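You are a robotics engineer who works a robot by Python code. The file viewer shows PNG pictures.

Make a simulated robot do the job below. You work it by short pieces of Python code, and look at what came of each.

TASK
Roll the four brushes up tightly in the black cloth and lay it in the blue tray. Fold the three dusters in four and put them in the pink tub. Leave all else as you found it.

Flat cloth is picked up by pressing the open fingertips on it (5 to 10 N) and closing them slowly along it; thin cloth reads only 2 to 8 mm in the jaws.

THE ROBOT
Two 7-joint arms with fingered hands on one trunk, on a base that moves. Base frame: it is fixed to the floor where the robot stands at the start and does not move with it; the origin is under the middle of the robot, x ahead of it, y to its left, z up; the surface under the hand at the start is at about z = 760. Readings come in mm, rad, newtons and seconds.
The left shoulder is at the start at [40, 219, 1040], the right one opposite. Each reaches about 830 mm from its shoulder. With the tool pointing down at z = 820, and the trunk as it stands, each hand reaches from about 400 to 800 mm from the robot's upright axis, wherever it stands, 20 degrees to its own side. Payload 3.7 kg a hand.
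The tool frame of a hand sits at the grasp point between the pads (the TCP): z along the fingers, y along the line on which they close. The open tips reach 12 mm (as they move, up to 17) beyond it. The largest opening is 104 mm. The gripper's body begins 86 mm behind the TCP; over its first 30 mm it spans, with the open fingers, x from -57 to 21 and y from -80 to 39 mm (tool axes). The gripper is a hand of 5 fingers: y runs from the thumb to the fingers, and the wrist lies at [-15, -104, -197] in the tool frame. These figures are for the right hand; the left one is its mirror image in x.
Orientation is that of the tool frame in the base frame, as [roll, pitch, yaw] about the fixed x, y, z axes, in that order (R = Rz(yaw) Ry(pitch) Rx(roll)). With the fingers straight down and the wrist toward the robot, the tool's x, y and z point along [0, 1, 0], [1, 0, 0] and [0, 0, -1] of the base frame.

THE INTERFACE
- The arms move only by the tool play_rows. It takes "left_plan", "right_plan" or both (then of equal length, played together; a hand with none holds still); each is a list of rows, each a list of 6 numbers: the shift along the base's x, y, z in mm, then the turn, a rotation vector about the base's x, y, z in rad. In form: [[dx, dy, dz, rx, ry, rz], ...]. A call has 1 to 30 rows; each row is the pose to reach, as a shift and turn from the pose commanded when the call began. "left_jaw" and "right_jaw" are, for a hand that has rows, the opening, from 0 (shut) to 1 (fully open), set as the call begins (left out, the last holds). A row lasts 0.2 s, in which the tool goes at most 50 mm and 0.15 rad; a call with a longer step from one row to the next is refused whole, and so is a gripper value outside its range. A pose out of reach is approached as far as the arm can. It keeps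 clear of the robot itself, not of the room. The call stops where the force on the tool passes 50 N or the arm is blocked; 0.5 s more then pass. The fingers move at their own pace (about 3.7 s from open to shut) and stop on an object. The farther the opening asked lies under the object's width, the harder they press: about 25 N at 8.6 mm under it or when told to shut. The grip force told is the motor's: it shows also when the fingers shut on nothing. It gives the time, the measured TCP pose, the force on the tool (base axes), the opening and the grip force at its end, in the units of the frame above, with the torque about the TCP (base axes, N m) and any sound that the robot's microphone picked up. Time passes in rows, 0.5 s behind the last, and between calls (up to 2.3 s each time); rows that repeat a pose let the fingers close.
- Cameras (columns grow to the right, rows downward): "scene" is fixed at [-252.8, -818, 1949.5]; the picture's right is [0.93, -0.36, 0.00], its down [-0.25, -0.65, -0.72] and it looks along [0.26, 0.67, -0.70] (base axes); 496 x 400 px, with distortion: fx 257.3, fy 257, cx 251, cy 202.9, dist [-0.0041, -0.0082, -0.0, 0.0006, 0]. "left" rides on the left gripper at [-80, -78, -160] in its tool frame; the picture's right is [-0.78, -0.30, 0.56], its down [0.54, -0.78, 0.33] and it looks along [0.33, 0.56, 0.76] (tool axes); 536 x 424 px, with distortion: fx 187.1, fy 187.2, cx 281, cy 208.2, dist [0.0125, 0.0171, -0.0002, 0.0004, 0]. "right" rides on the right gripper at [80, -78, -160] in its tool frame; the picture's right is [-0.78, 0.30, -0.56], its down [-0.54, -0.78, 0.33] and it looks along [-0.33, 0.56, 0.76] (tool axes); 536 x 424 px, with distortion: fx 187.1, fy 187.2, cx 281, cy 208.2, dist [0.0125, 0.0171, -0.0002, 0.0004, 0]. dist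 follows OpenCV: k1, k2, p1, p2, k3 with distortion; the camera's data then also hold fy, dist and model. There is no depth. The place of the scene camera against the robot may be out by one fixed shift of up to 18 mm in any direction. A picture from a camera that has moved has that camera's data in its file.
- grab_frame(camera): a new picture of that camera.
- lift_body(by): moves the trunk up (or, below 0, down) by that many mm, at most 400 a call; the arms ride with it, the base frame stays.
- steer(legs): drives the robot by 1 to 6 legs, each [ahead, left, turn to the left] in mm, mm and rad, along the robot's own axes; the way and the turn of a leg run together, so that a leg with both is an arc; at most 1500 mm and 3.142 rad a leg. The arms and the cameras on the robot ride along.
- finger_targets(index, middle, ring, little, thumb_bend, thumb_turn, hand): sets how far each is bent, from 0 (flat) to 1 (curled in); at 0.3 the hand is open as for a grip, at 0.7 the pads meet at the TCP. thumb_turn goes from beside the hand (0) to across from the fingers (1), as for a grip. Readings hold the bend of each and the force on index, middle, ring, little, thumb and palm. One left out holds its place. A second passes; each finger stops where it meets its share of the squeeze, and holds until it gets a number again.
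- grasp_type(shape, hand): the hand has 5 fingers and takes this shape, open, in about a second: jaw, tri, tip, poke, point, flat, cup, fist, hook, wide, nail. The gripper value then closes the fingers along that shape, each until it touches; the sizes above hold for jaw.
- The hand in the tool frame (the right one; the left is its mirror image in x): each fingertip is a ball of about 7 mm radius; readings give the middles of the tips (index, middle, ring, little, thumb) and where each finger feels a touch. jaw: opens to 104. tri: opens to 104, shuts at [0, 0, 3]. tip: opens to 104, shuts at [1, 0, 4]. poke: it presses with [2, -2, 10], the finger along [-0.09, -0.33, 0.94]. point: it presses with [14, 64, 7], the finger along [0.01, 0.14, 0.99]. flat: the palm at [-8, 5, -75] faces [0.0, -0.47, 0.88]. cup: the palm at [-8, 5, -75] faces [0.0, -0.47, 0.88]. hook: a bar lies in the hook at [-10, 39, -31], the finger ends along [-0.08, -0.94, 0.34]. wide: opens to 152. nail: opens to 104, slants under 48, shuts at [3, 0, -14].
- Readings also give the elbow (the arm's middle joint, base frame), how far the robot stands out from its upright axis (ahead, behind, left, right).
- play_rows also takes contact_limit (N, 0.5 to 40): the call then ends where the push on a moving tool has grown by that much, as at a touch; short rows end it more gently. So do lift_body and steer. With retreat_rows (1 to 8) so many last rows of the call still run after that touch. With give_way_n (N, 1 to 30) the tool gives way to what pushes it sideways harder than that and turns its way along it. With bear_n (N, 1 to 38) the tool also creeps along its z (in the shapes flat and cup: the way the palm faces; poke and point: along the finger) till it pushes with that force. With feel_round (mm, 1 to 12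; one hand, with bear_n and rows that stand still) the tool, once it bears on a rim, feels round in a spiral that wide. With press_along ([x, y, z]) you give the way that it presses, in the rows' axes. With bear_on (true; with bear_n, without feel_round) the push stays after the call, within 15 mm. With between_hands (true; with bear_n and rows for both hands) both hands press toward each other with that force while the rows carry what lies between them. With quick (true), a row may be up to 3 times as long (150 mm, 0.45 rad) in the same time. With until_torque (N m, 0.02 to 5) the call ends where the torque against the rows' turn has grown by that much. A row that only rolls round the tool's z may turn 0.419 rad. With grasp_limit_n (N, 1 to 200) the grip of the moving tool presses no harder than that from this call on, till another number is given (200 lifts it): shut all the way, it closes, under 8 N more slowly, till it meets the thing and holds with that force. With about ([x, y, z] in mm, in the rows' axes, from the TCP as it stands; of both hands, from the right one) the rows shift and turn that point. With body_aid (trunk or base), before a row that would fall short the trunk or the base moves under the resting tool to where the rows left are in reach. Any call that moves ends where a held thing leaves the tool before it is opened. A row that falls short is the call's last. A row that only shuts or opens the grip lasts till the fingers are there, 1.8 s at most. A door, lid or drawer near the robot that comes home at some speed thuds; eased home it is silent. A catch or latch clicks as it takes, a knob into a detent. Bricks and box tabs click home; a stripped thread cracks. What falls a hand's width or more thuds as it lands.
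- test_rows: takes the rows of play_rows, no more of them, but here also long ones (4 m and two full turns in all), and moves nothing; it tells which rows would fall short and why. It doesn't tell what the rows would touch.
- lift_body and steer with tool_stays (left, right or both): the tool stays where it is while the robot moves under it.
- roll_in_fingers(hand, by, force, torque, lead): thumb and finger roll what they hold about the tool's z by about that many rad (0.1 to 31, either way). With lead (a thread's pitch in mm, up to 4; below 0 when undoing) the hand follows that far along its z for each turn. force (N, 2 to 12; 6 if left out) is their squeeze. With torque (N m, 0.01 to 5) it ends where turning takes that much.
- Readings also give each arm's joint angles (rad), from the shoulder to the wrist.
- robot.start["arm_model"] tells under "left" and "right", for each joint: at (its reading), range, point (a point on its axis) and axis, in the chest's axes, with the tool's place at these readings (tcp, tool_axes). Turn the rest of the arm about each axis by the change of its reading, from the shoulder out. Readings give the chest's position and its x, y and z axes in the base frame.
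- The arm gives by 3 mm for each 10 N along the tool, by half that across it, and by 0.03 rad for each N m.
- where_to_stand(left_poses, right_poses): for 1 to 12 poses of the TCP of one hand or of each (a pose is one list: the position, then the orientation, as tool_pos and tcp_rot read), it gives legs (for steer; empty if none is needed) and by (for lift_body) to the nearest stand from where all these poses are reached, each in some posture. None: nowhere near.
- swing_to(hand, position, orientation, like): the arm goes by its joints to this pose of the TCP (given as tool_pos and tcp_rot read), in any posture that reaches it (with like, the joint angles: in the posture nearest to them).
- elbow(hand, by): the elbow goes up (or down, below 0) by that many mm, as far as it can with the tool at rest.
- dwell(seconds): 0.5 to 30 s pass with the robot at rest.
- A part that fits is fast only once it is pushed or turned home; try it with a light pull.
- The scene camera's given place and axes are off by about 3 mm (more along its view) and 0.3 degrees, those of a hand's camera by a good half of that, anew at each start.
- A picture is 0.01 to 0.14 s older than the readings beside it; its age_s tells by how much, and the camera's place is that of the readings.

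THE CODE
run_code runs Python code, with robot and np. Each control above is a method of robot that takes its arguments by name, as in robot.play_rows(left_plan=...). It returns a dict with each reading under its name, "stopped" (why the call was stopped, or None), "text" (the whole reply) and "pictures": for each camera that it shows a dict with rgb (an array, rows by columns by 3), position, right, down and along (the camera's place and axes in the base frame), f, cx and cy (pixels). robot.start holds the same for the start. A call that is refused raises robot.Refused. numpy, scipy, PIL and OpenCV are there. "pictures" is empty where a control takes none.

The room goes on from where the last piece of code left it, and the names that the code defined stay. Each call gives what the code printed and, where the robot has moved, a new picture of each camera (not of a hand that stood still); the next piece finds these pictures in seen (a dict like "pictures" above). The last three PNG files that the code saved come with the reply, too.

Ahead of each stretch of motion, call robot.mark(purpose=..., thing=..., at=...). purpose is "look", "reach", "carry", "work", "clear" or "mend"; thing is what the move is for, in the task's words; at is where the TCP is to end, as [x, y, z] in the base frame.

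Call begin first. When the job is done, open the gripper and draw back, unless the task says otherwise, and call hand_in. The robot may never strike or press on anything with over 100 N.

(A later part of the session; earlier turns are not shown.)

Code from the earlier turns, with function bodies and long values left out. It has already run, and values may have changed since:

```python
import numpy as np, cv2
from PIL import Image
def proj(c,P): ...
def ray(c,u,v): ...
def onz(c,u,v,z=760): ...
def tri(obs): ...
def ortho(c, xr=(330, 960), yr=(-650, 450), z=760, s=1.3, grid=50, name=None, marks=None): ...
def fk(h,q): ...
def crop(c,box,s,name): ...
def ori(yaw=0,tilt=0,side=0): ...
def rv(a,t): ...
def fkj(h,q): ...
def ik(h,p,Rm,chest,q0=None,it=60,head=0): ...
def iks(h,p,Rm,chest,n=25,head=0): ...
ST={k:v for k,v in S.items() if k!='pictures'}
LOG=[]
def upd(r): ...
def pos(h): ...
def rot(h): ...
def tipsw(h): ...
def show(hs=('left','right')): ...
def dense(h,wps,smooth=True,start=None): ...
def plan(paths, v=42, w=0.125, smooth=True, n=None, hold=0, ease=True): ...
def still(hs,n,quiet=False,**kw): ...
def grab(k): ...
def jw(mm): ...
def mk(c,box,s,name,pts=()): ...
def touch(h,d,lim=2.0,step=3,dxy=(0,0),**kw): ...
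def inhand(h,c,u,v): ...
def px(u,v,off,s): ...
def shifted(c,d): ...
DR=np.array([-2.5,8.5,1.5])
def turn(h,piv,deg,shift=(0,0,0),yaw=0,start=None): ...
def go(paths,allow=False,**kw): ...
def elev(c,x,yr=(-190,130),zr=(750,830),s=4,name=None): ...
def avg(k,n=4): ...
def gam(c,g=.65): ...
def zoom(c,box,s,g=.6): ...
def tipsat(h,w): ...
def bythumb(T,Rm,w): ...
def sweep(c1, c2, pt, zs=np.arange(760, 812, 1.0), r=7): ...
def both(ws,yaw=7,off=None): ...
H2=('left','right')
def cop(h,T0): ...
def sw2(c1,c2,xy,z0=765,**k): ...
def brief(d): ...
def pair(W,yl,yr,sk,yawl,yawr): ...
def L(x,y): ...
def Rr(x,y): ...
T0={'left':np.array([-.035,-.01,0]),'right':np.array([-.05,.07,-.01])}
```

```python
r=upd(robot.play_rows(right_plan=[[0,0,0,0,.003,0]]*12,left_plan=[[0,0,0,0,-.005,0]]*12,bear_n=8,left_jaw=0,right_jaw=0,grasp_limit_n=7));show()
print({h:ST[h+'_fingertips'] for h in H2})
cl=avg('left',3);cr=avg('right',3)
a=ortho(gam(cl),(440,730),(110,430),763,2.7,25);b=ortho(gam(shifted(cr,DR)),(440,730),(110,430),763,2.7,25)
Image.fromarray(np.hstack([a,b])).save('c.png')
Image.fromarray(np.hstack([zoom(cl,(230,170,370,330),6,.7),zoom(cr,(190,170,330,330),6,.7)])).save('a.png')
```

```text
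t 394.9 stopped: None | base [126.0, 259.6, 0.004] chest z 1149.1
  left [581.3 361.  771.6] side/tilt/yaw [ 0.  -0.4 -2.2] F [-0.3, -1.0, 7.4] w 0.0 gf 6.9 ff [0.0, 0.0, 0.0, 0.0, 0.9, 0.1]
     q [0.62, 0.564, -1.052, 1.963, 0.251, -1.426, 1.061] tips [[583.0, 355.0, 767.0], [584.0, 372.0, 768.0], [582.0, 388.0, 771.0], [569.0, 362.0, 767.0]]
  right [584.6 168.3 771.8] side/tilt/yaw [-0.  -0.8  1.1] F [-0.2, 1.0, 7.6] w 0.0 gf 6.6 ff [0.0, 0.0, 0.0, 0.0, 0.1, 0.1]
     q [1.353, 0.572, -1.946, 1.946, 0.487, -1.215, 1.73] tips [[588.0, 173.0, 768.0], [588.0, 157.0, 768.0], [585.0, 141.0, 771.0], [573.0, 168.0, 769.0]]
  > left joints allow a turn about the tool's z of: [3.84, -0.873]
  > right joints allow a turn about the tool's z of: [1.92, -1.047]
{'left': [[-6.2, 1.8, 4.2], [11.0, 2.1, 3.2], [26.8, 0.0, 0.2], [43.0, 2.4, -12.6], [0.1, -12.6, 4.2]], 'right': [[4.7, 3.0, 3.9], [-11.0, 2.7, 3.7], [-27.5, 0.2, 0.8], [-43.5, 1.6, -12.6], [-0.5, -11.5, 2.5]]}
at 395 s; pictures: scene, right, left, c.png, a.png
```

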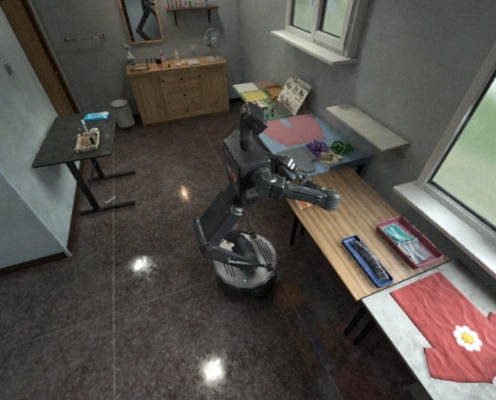

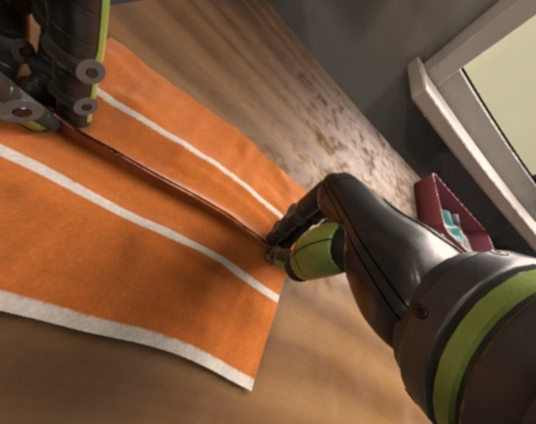

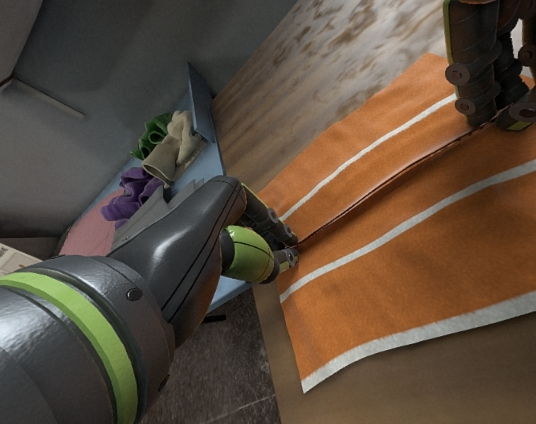

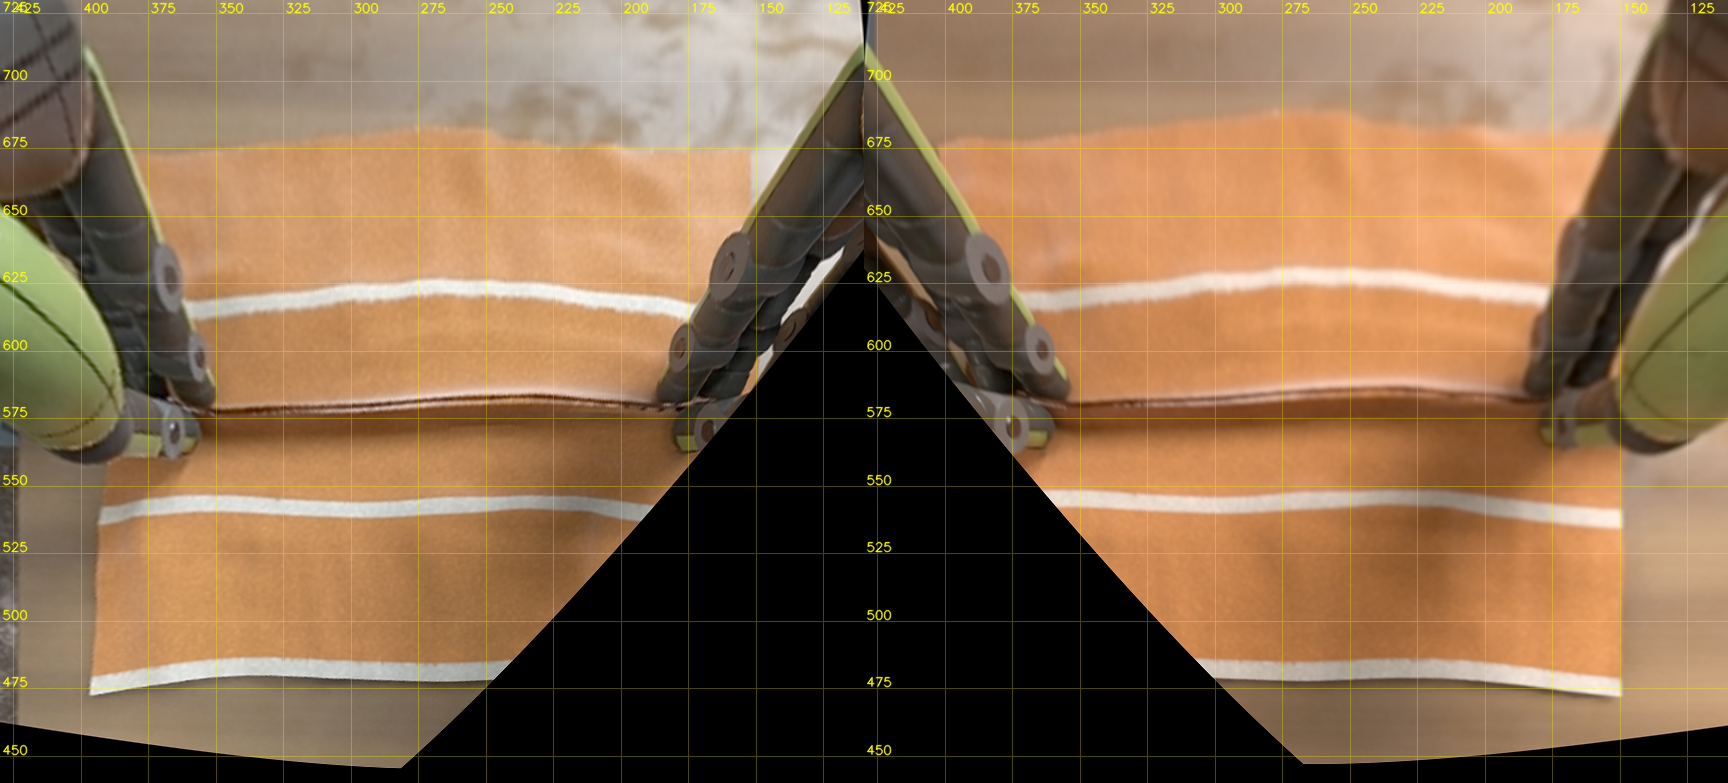

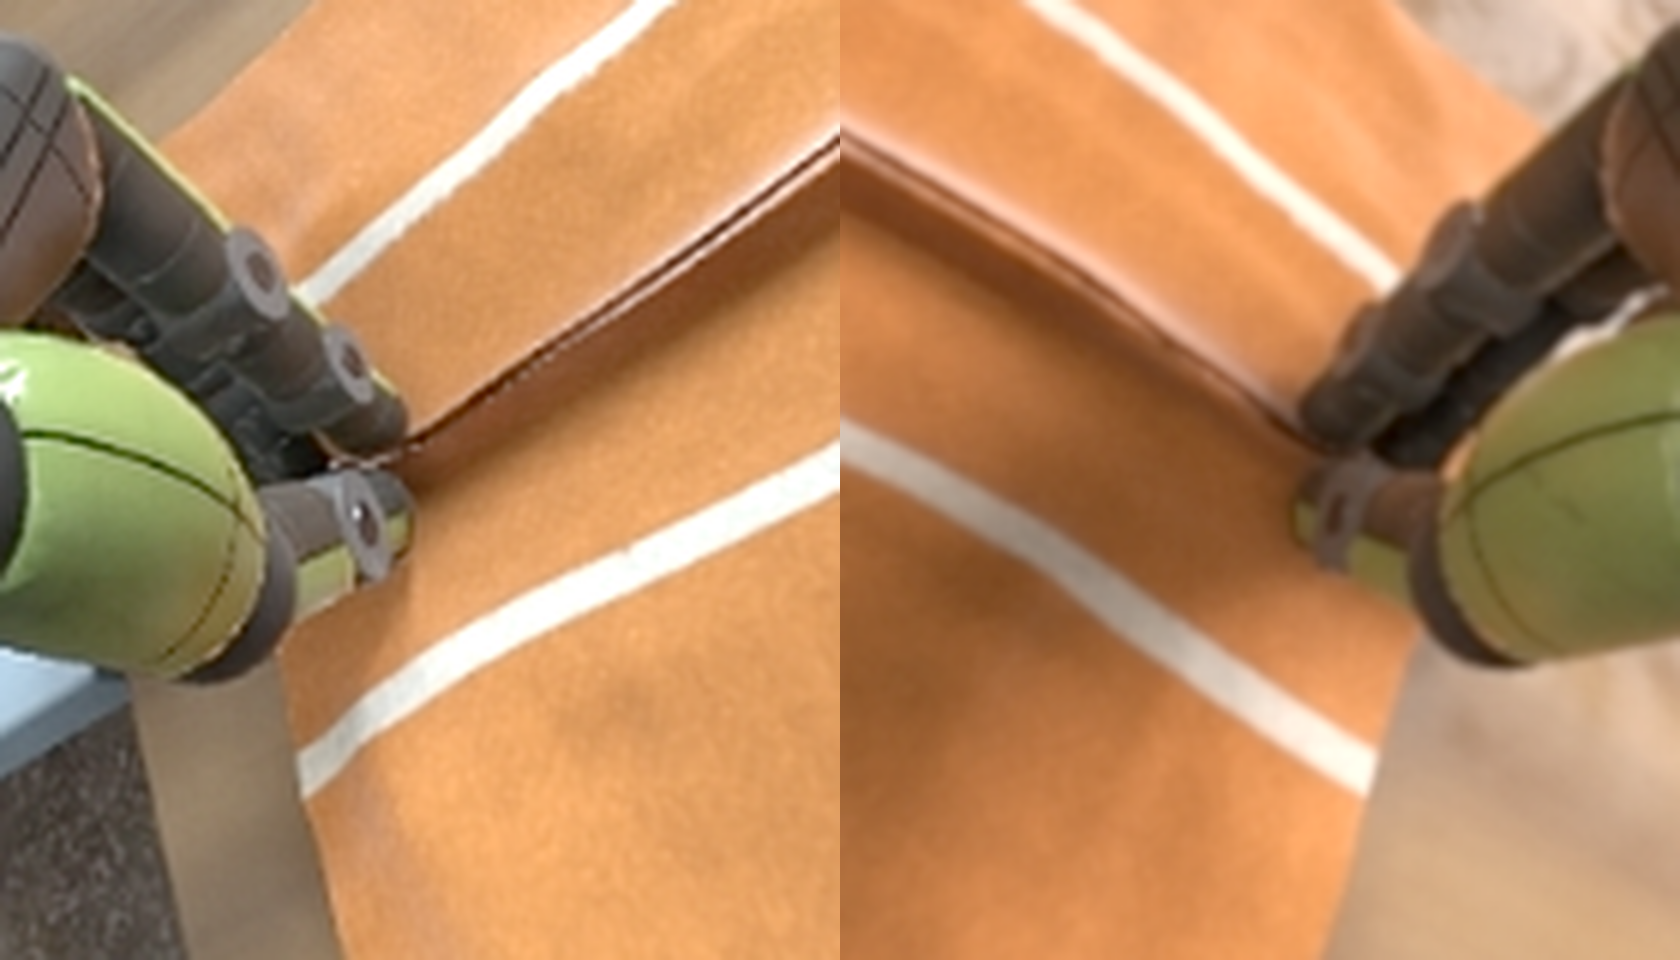

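```python
robot.mark(purpose='work',thing='the orange duster',at=[725,168,785])
go({'left':[((581,361,812),ori(-2,0))],'right':[((584,168.3,812),ori(1,0))]},v=10)
print({h:ST[h+'_fingertips'] for h in H2})
W=[(579,858,0),(582,890,2),(618,866,9),(658,832,17),(693,802,24),(724,785,28)]
PP={'left':[((x,361,z),ori(-2,t)) for x,z,t in W],'right':[((x+3,168.3,z-.5),ori(1,t)) for x,z,t in W]}
go(PP,v=14,test=True)
cl=avg('left',3);cr=avg('right',3)
a=ortho(gam(cl),(440,730),(110,430),763,2.7,25);b=ortho(gam(shifted(cr,DR)),(440,730),(110,430),763,2.7,25)
Image.fromarray(np.hstack([a,b])).save('c.png')
```

```text
t 396.6 stopped: None | base [125.9, 259.6, 0.004] chest z 1149.1
  left [580.6 361.6 808.4] side/tilt/yaw [ 0.2  0.4 -1.6] F [-0.6, -0.8, -0.1] w 0.0 gf 6.9 ff [0.1, 0.0, 0.0, 0.0, 0.0, 0.0]
     q [0.672, 0.557, -1.009, 2.03, 0.321, -1.546, 1.044] tips [[582.0, 355.0, 804.0], [583.0, 373.0, 805.0], [581.0, 388.0, 808.0], [569.0, 363.0, 806.0]]
  right [583.2 168.  807.6] side/tilt/yaw [ 0.1 -0.1  1.1] F [0.0, 1.2, 0.1] w 0.0 gf 7.3 ff [0.0, 0.1, 0.0, 0.0, 0.0, 0.0]
     q [1.415, 0.604, -1.897, 2.018, 0.579, -1.262, 1.686] tips [[586.0, 173.0, 804.0], [586.0, 157.0, 804.0], [584.0, 141.0, 807.0], [572.0, 167.0, 805.0]]
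  > left joints allow a turn about the tool's z of: [4.014, -0.698]
  > right joints allow a turn about the tool's z of: [1.745, -1.047]
{'left': [[-6.2, 1.8, 4.2], [11.0, 2.1, 3.2], [26.8, 0.0, 0.2], [43.0, 2.4, -12.6], [1.0, -11.8, 2.6]], 'right': [[4.7, 3.0, 3.9], [-11.0, 2.7, 3.7], [-27.5, 0.2, 0.8], [-43.5, 1.6, -12.6], [-0.8, -11.7, 2.7]]}
21 rows every row is in reach
left fingertips at the last pose, as now bent (base frame): [[724.0, 354.0, 781.0], [724.0, 371.0, 781.0], [725.0, 387.0, 784.0], [733.0, 403.0, 795.0], [712.0, 361.0, 788.0]]
right fingertips at the last pose, as now bent (base frame): [[728.0, 173.0, 779.0], [729.0, 157.0, 779.0], [728.0, 140.0, 783.0], [735.0, 125.0, 794.0], [717.0, 168.0, 787.0]]
at 397 s; pictures: scene, right, left, c.png
```

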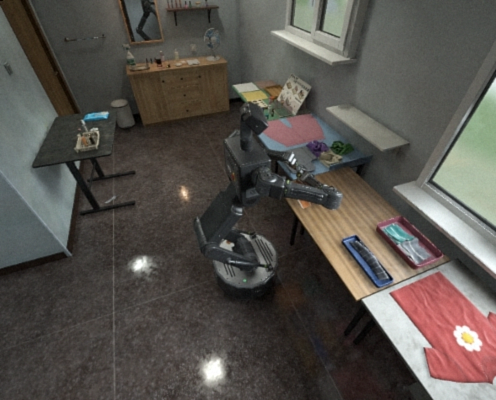

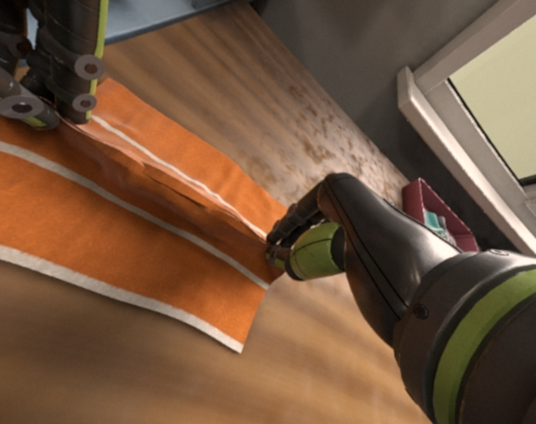

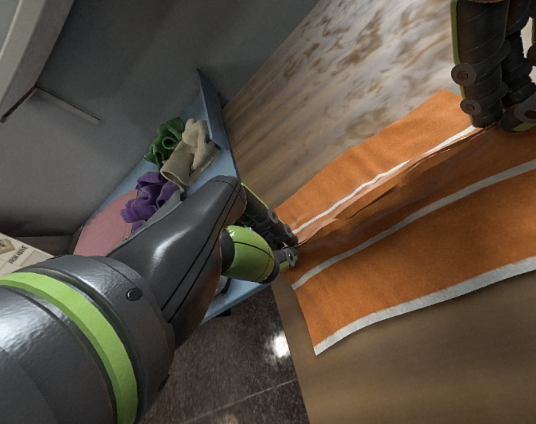

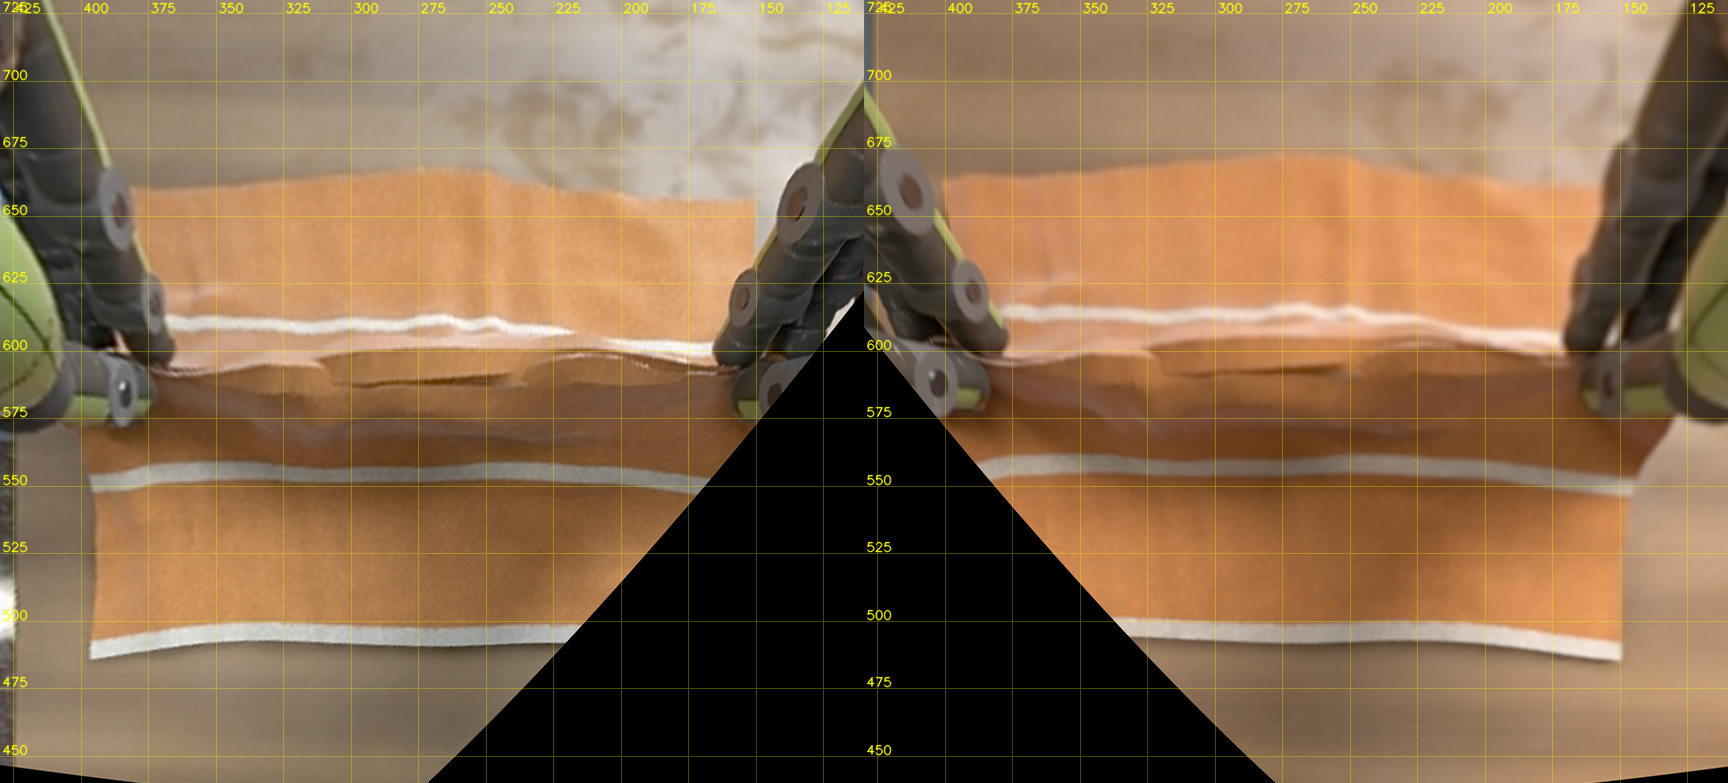

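```python
W[-1]=(724,782,28)
PP={'left':[((x,361,z),ori(-2,t)) for x,z,t in W],'right':[((x+3,168.5,z-.5),ori(1,t)) for x,z,t in W]}
go(PP,v=14)
cl=avg('left',3);cr=avg('right',3)
a=ortho(gam(cl),(540,810),(100,420),764,2.7,25);b=ortho(gam(shifted(cr,DR)),(540,810),(100,420),764,2.7,25)
Image.fromarray(np.hstack([a,b])).save('c.png')
```

```text
t 401.3 stopped: None | base [125.9, 259.6, 0.004] chest z 1149.4
  left [724.8 360.8 782.3] side/tilt/yaw [-0.2 28.1 -2.2] F [-0.8, 0.4, 0.2] w 0.0 gf 7.4 ff [0.0, 0.0, 0.0, 0.0, 0.0, 0.0]
     q [1.108, 0.096, -0.911, 0.723, 0.761, -1.433, 0.428] tips [[724.0, 355.0, 778.0], [726.0, 372.0, 778.0], [726.0, 388.0, 782.0], [713.0, 361.0, 785.0]]
  right [727.3 168.1 780.8] side/tilt/yaw [-0.2 28.3  0.7] F [0.2, 0.4, 0.1] w 0.0 gf 7.6 ff [0.0, 0.0, 0.0, 0.0, 0.0, 0.0]
     q [1.358, 0.134, -1.684, 0.684, 1.456, -1.189, 0.583] tips [[728.0, 173.0, 776.0], [728.0, 158.0, 777.0], [727.0, 141.0, 780.0], [716.0, 167.0, 784.0]]
  > left joints allow a turn about the tool's z of: [0.524, -0.524]
  > right joints allow a turn about the tool's z of: [0.524, -0.524]
at 401 s; pictures: scene, right, left, c.png
```

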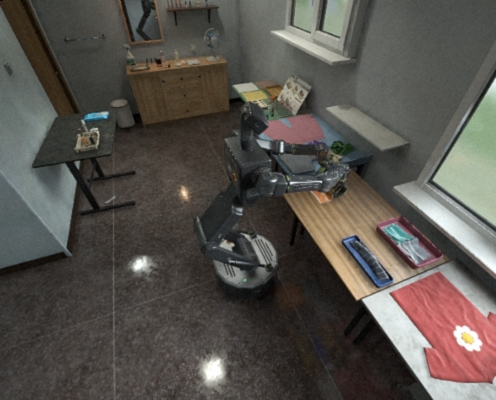

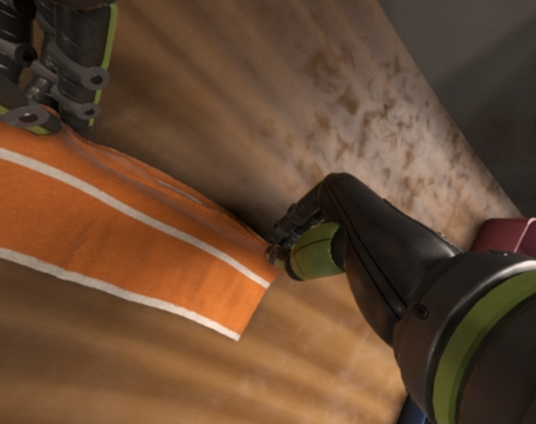

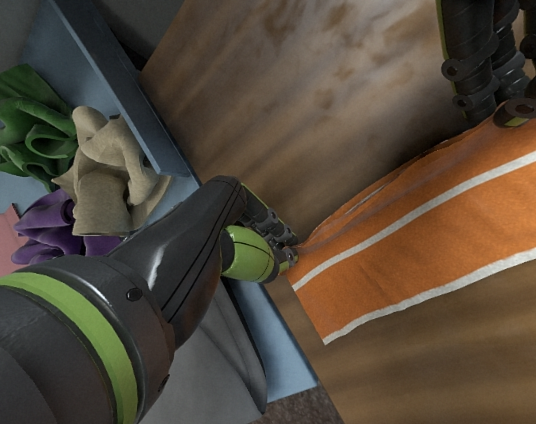

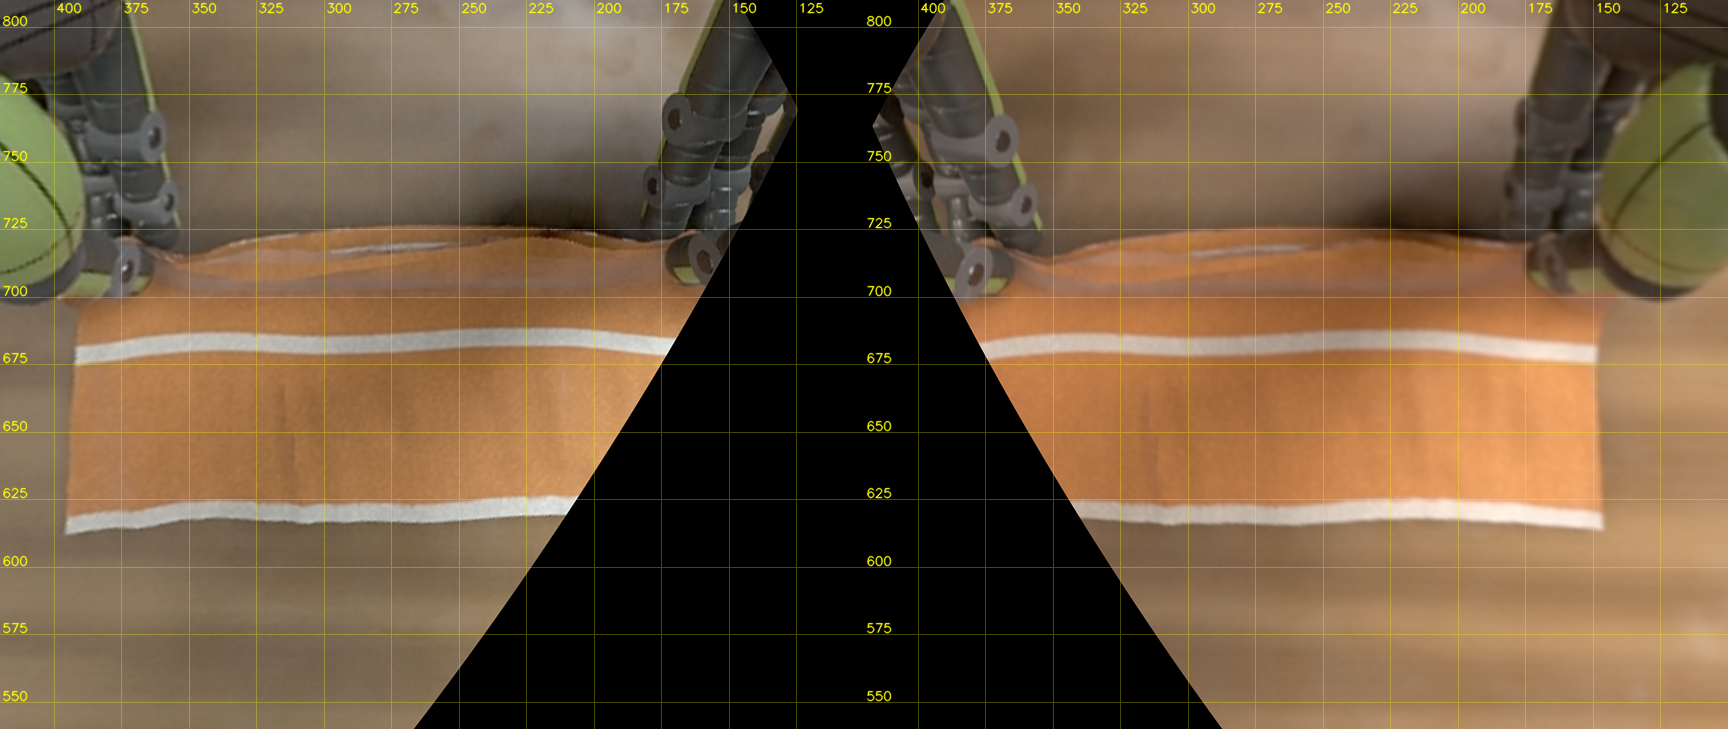

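```python
robot.mark(purpose='clear',thing='the orange duster',at=[749,168,798])
rows=[[0,0,1,0,0,0],[1,0,3,0,0,0],[2,0,4,0,0,0],[4,0,5,0,0,0],[8,0,7,0,0,0],[14,0,10,0,0,0],[21,0,18,0,-0.03,0]]
PR=[((742,180,838),ori(18,17)),((705,225,854),ori(55,6)),((678,260,838),ori(90,0.2))]
PL=[((740,372,840),ori(-8,17)),((700,415,874),ori(-17,6)),((640,455,882),ori(-25,0))]
r=upd(robot.play_rows(left_plan=rows,right_plan=rows,left_jaw=jw(24),right_jaw=jw(24)))
robot.mark(purpose='reach',thing='the orange duster',at=[678,260,838])
go({'right':PR,'left':PL},right_jaw=jw(40),left_jaw=jw(40))
cl=avg('left',3);cr=avg('right',3)
a=ortho(gam(cl),(570,780),(100,420),764,2.7,25);b=ortho(gam(shifted(cr,DR)),(570,780),(100,420),764,2.7,25)
Image.fromarray(np.hstack([a,b])).save('c.png')
Image.fromarray(np.hstack([zoom(cl,(230,30,536,300),2.9,.7),zoom(cr,(100,120,406,390),2.9,.7)])).save('a.png')
```

```text
t 408.0 stopped: None | base [125.9, 259.6, 0.004] chest z 1149.8
  right [678.3 258.9 838.9] side/tilt/yaw [ 0.2  0.2 89.7] F [0.4, 0.4, 0.0] w 39.0 gf 0.1 ff [0.1, 0.1, 0.0, 0.2, 0.1, 0.0]
     q [1.3, 0.291, -1.445, 1.049, 1.841, -1.066, -0.969] tips [[672.0, 286.0, 835.0], [689.0, 285.0, 835.0], [706.0, 287.0, 839.0], [678.0, 231.0, 835.0]]
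  left [640.3 454.8 880.7] side/tilt/yaw [ -0.1  -0.2 -24.7] F [-0.4, 0.5, 0.6] w 39.0 gf 0.0 ff [0.0, 0.1, 0.0, 0.0, 0.0, 0.0]
     q [0.773, 0.794, -0.738, 1.883, 0.89, -1.281, 0.344] tips [[662.0, 438.0, 877.0], [669.0, 454.0, 878.0], [677.0, 467.0, 881.0], [615.0, 466.0, 877.0]]
  > left joints allow a turn about the tool's z of: [3.142, -1.222]
  > right joints allow a turn about the tool's z of: [3.142, -0.524]
at 408 s; pictures: scene, right, left, c.png, a.png
```

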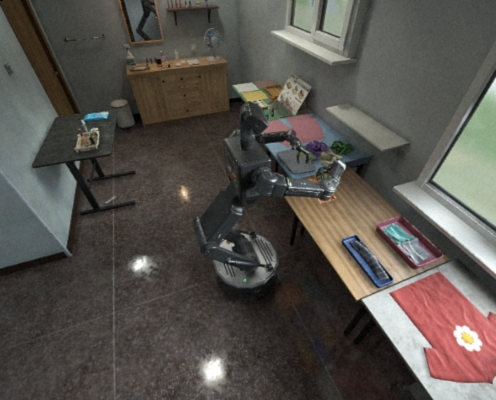

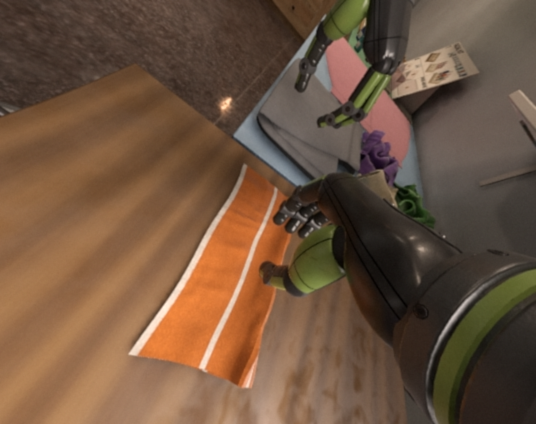

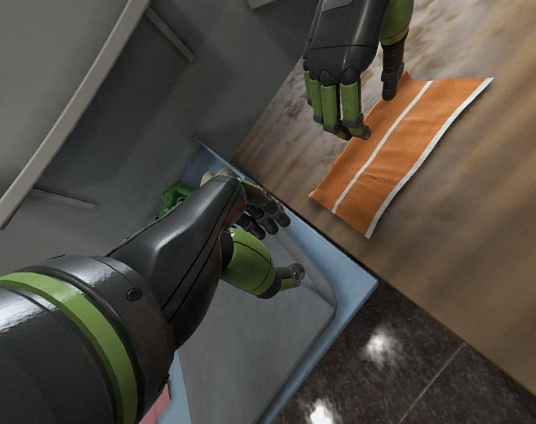

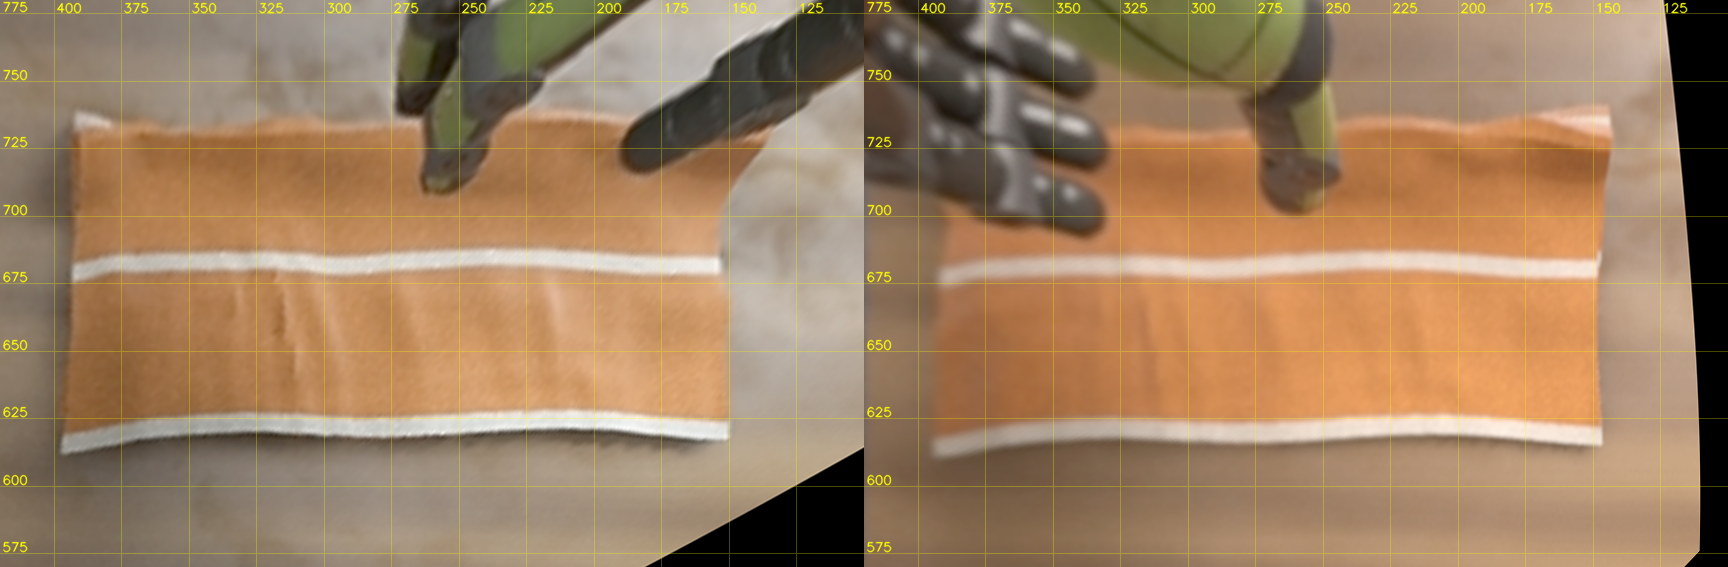

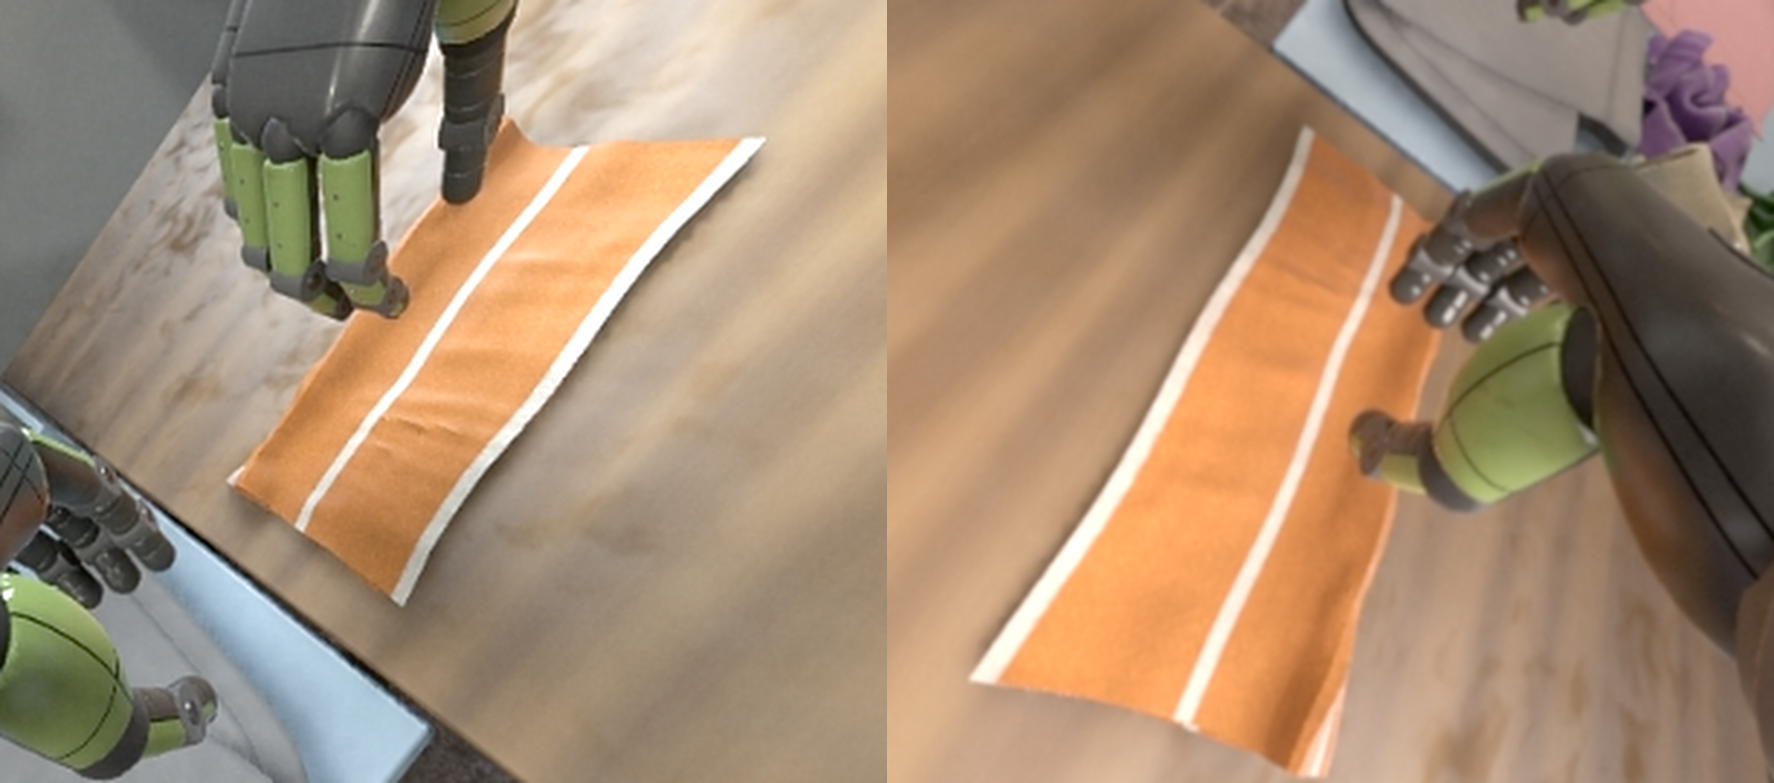

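```python
TR=np.array([677,263,775.]);RR=ori(90,0.3)
robot.mark(purpose='reach',thing='the orange duster',at=TR.tolist())
go({'right':[(TR+[0,-1,28],RR),(TR,RR)]},v=22)
T0['right']=np.array(ST['right_torque'])
still(('right',),5,bear_n=8)
print(cop('right',T0['right']),T0['right'],ST['right_torque'])
cl=avg('left',3);cr=avg('right',3)
a=ortho(gam(shifted(cl,-DR)),(570,780),(100,420),762,2.7,25,marks=tipsw('right'));b=ortho(gam(cr),(570,780),(100,420),762,2.7,25,marks=tipsw('right'))
Image.fromarray(np.hstack([a,b])).save('c.png')
```

```text
t 409.5 stopped: None | base [125.9, 259.6, 0.004] chest z 1149.8
  right [676.8 263.7 774.7] side/tilt/yaw [-0.1  0.5 90.3] F [0.3, 0.3, 0.2] w 39.0 gf 0.1 ff [0.0, 0.1, 0.0, 0.0, 0.0, 0.0]
     q [1.189, 0.225, -1.435, 0.92, 1.808, -1.014, -1.087] tips [[670.0, 291.0, 771.0], [688.0, 289.0, 771.0], [704.0, 292.0, 774.0], [677.0, 236.0, 771.0]]
  > right joints allow a turn about the tool's z of: [0.524, -0.349]
t 411.0 stopped: None | base [125.9, 259.5, 0.004] chest z 1150.0
  right [677.4 263.5 767.8] side/tilt/yaw [-0.3  0.4 90.3] F [0.1, -0.4, 7.8] w 40.9 gf 0.2 ff [0.0, 0.1, 0.1, 0.1, 0.0, 0.0]
     q [1.175, 0.215, -1.429, 0.894, 1.806, -1.009, -1.11] tips [[670.0, 290.0, 764.0], [688.0, 291.0, 764.0], [705.0, 291.0, 768.0], [678.0, 236.0, 764.0]]
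  > right joints allow a turn about the tool's z of: [2.967, -0.349]
-5.1 [-0.05  0.05  0.03] [-0.09, 0.06, 0.03]
at 411 s; pictures: scene, right, c.png
```

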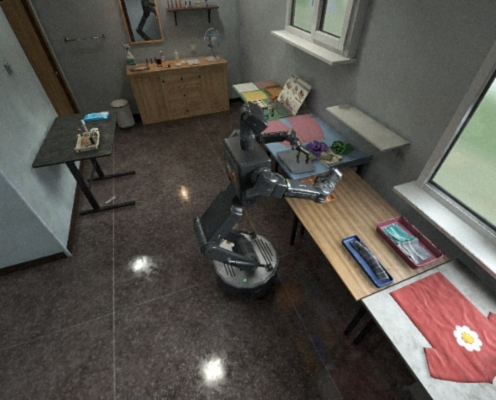

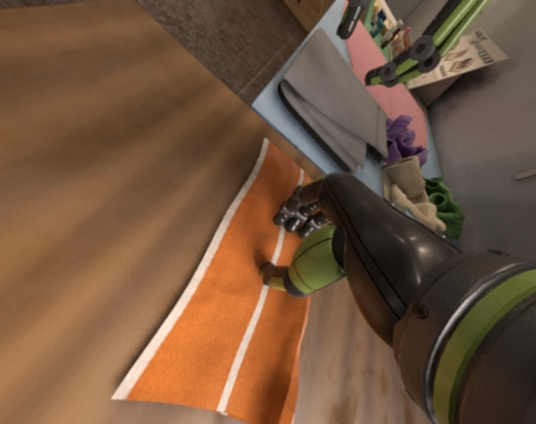

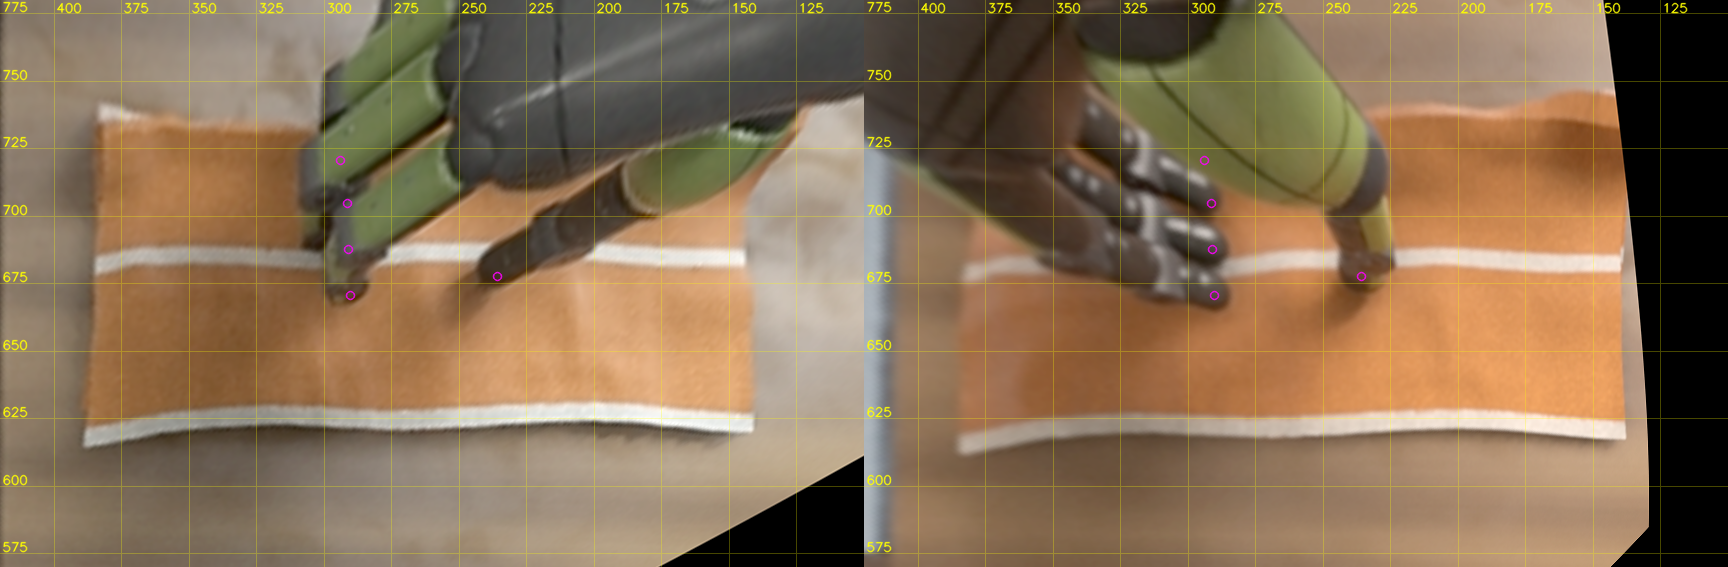

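```python
still(('right',),11,bear_n=8,right_jaw=0,grasp_limit_n=7)
print(ST['right_fingertips'])
cl=avg('left',3);cr=avg('right',3)
a=ortho(gam(shifted(cl,-DR)),(570,780),(100,420),762,2.7,25,marks=tipsw('right'));b=ortho(gam(cr),(570,780),(100,420),762,2.7,25,marks=tipsw('right'))
Image.fromarray(np.hstack([a,b])).save('c.png')
```

```text
t 415.2 stopped: None | base [125.9, 259.6, 0.004] chest z 1149.9
  right [677.6 264.6 768.4] side/tilt/yaw [-0.3  0.3 90.3] F [1.5, 1.2, 7.0] w 0.0 gf 6.6 ff [0.0, 0.0, 0.1, 0.0, 0.0, 0.0]
     q [1.175, 0.213, -1.426, 0.892, 1.806, -1.009, -1.11] tips [[671.0, 269.0, 764.0], [688.0, 267.0, 765.0], [704.0, 265.0, 769.0], [677.0, 252.0, 765.0]]
  > right joints allow a turn about the tool's z of: [2.967, -0.349]
[[6.9, 4.1, 4.0], [-10.4, 2.5, 3.6], [-26.8, -0.1, 0.0], [-42.9, 2.3, -12.1], [0.3, -12.2, 3.4]]
at 415 s; pictures: scene, right, c.png
```

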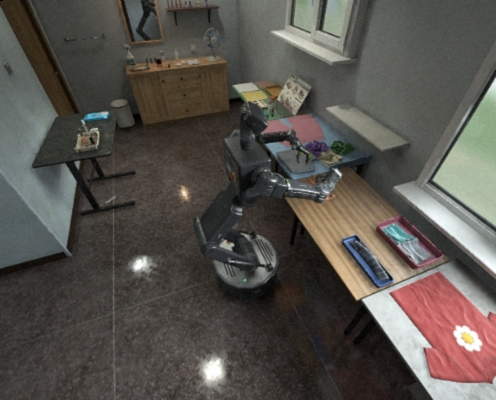

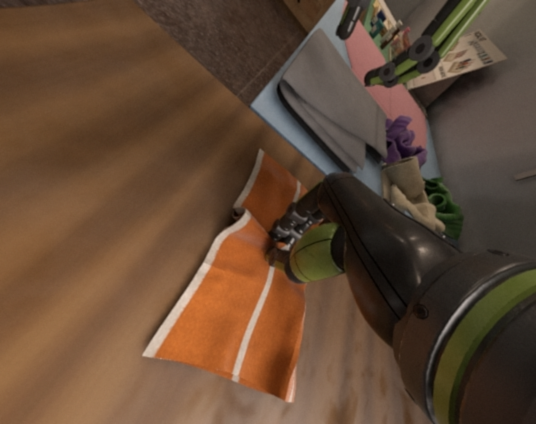

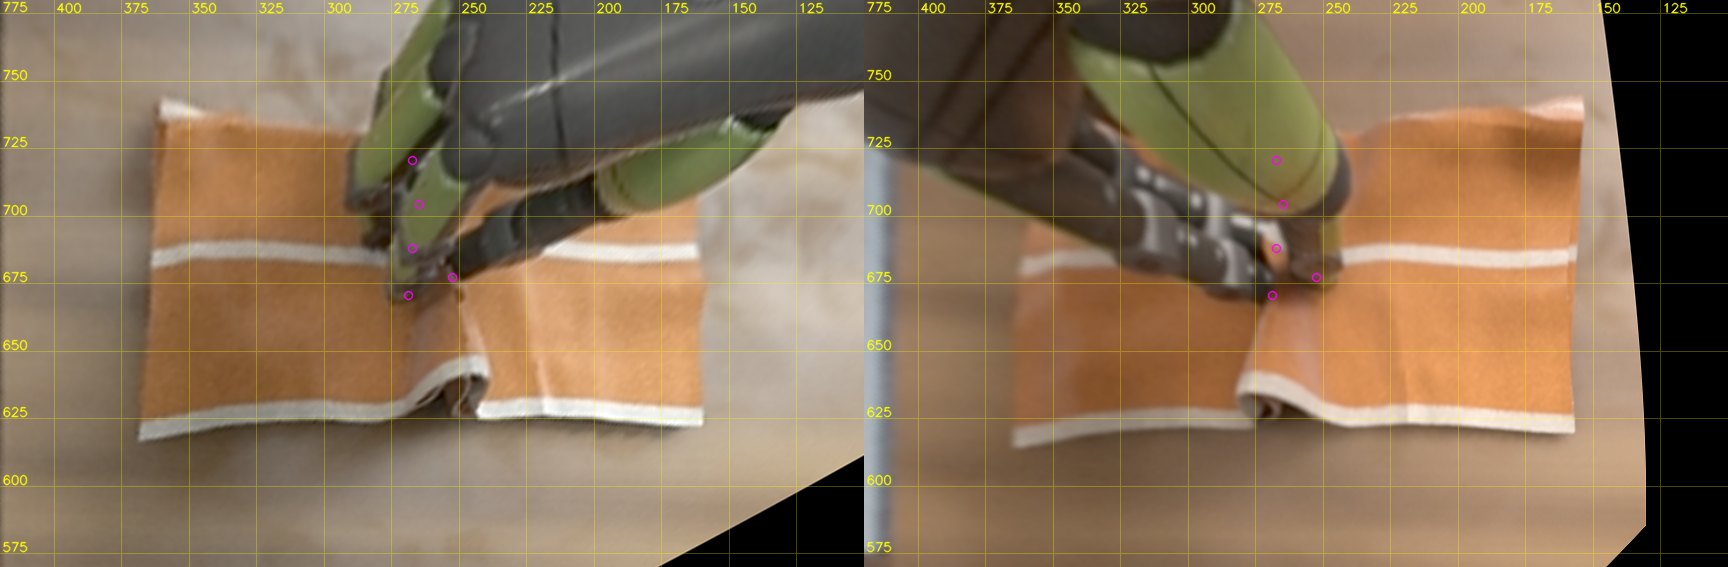

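```python
robot.mark(purpose='work',thing='the orange duster',at=[697,292,905])
go({'right':[((678,264,822),ori(90,0))]},v=11)
print(ST['right_fingertips'],ST['right_finger_force'])
if ST['right_finger_force']>5:
    go({'right':[((680,266,875),ori(90,-2)),((697,292,905),ori(90,-8))]},v=16)
cl=avg('left',3);cr=avg('right',3)
Image.fromarray(np.hstack([zoom(cl,(260,0,516,230),3.4,.7),zoom(cr,(130,130,386,360),3.4,.7)])).save('a.png')
```

```text
t 417.1 stopped: None | base [125.9, 259.6, 0.004] chest z 1149.7
  right [677.5 262.2 817.5] side/tilt/yaw [ 0.1 -0.1 90.2] F [0.2, 0.5, 0.2] w 0.0 gf 7.3 ff [0.1, 0.0, 0.1, 0.0, 0.1, 0.0]
     q [1.241, 0.267, -1.398, 1.009, 1.796, -1.068, -1.007] tips [[671.0, 266.0, 814.0], [688.0, 267.0, 813.0], [704.0, 262.0, 817.0], [677.0, 251.0, 814.0]]
  > right joints allow a turn about the tool's z of: [3.142, -0.524]
[[6.9, 4.1, 4.0], [-10.6, 4.5, 4.0], [-26.8, -0.1, 0.0], [-42.9, 2.3, -12.1], [0.2, -10.9, 3.5]] 7.3
t 419.0 stopped: None | base [125.9, 259.6, 0.004] chest z 1149.8
  right [697.  292.6 904.8] side/tilt/yaw [ 0.  -7.5 89.7] F [0.3, 0.0, -0.1] w 0.0 gf 7.6 ff [0.0, 0.0, 0.0, 0.1, 0.1, 0.1]
     q [1.337, 0.23, -1.304, 0.963, 1.894, -1.129, -0.998] tips [[690.0, 297.0, 901.0], [708.0, 298.0, 901.0], [724.0, 292.0, 905.0], [697.0, 282.0, 900.0]]
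  > right joints allow a turn about the tool's z of: [2.967, -0.349]
at 419 s; pictures: scene, right, a.png
```

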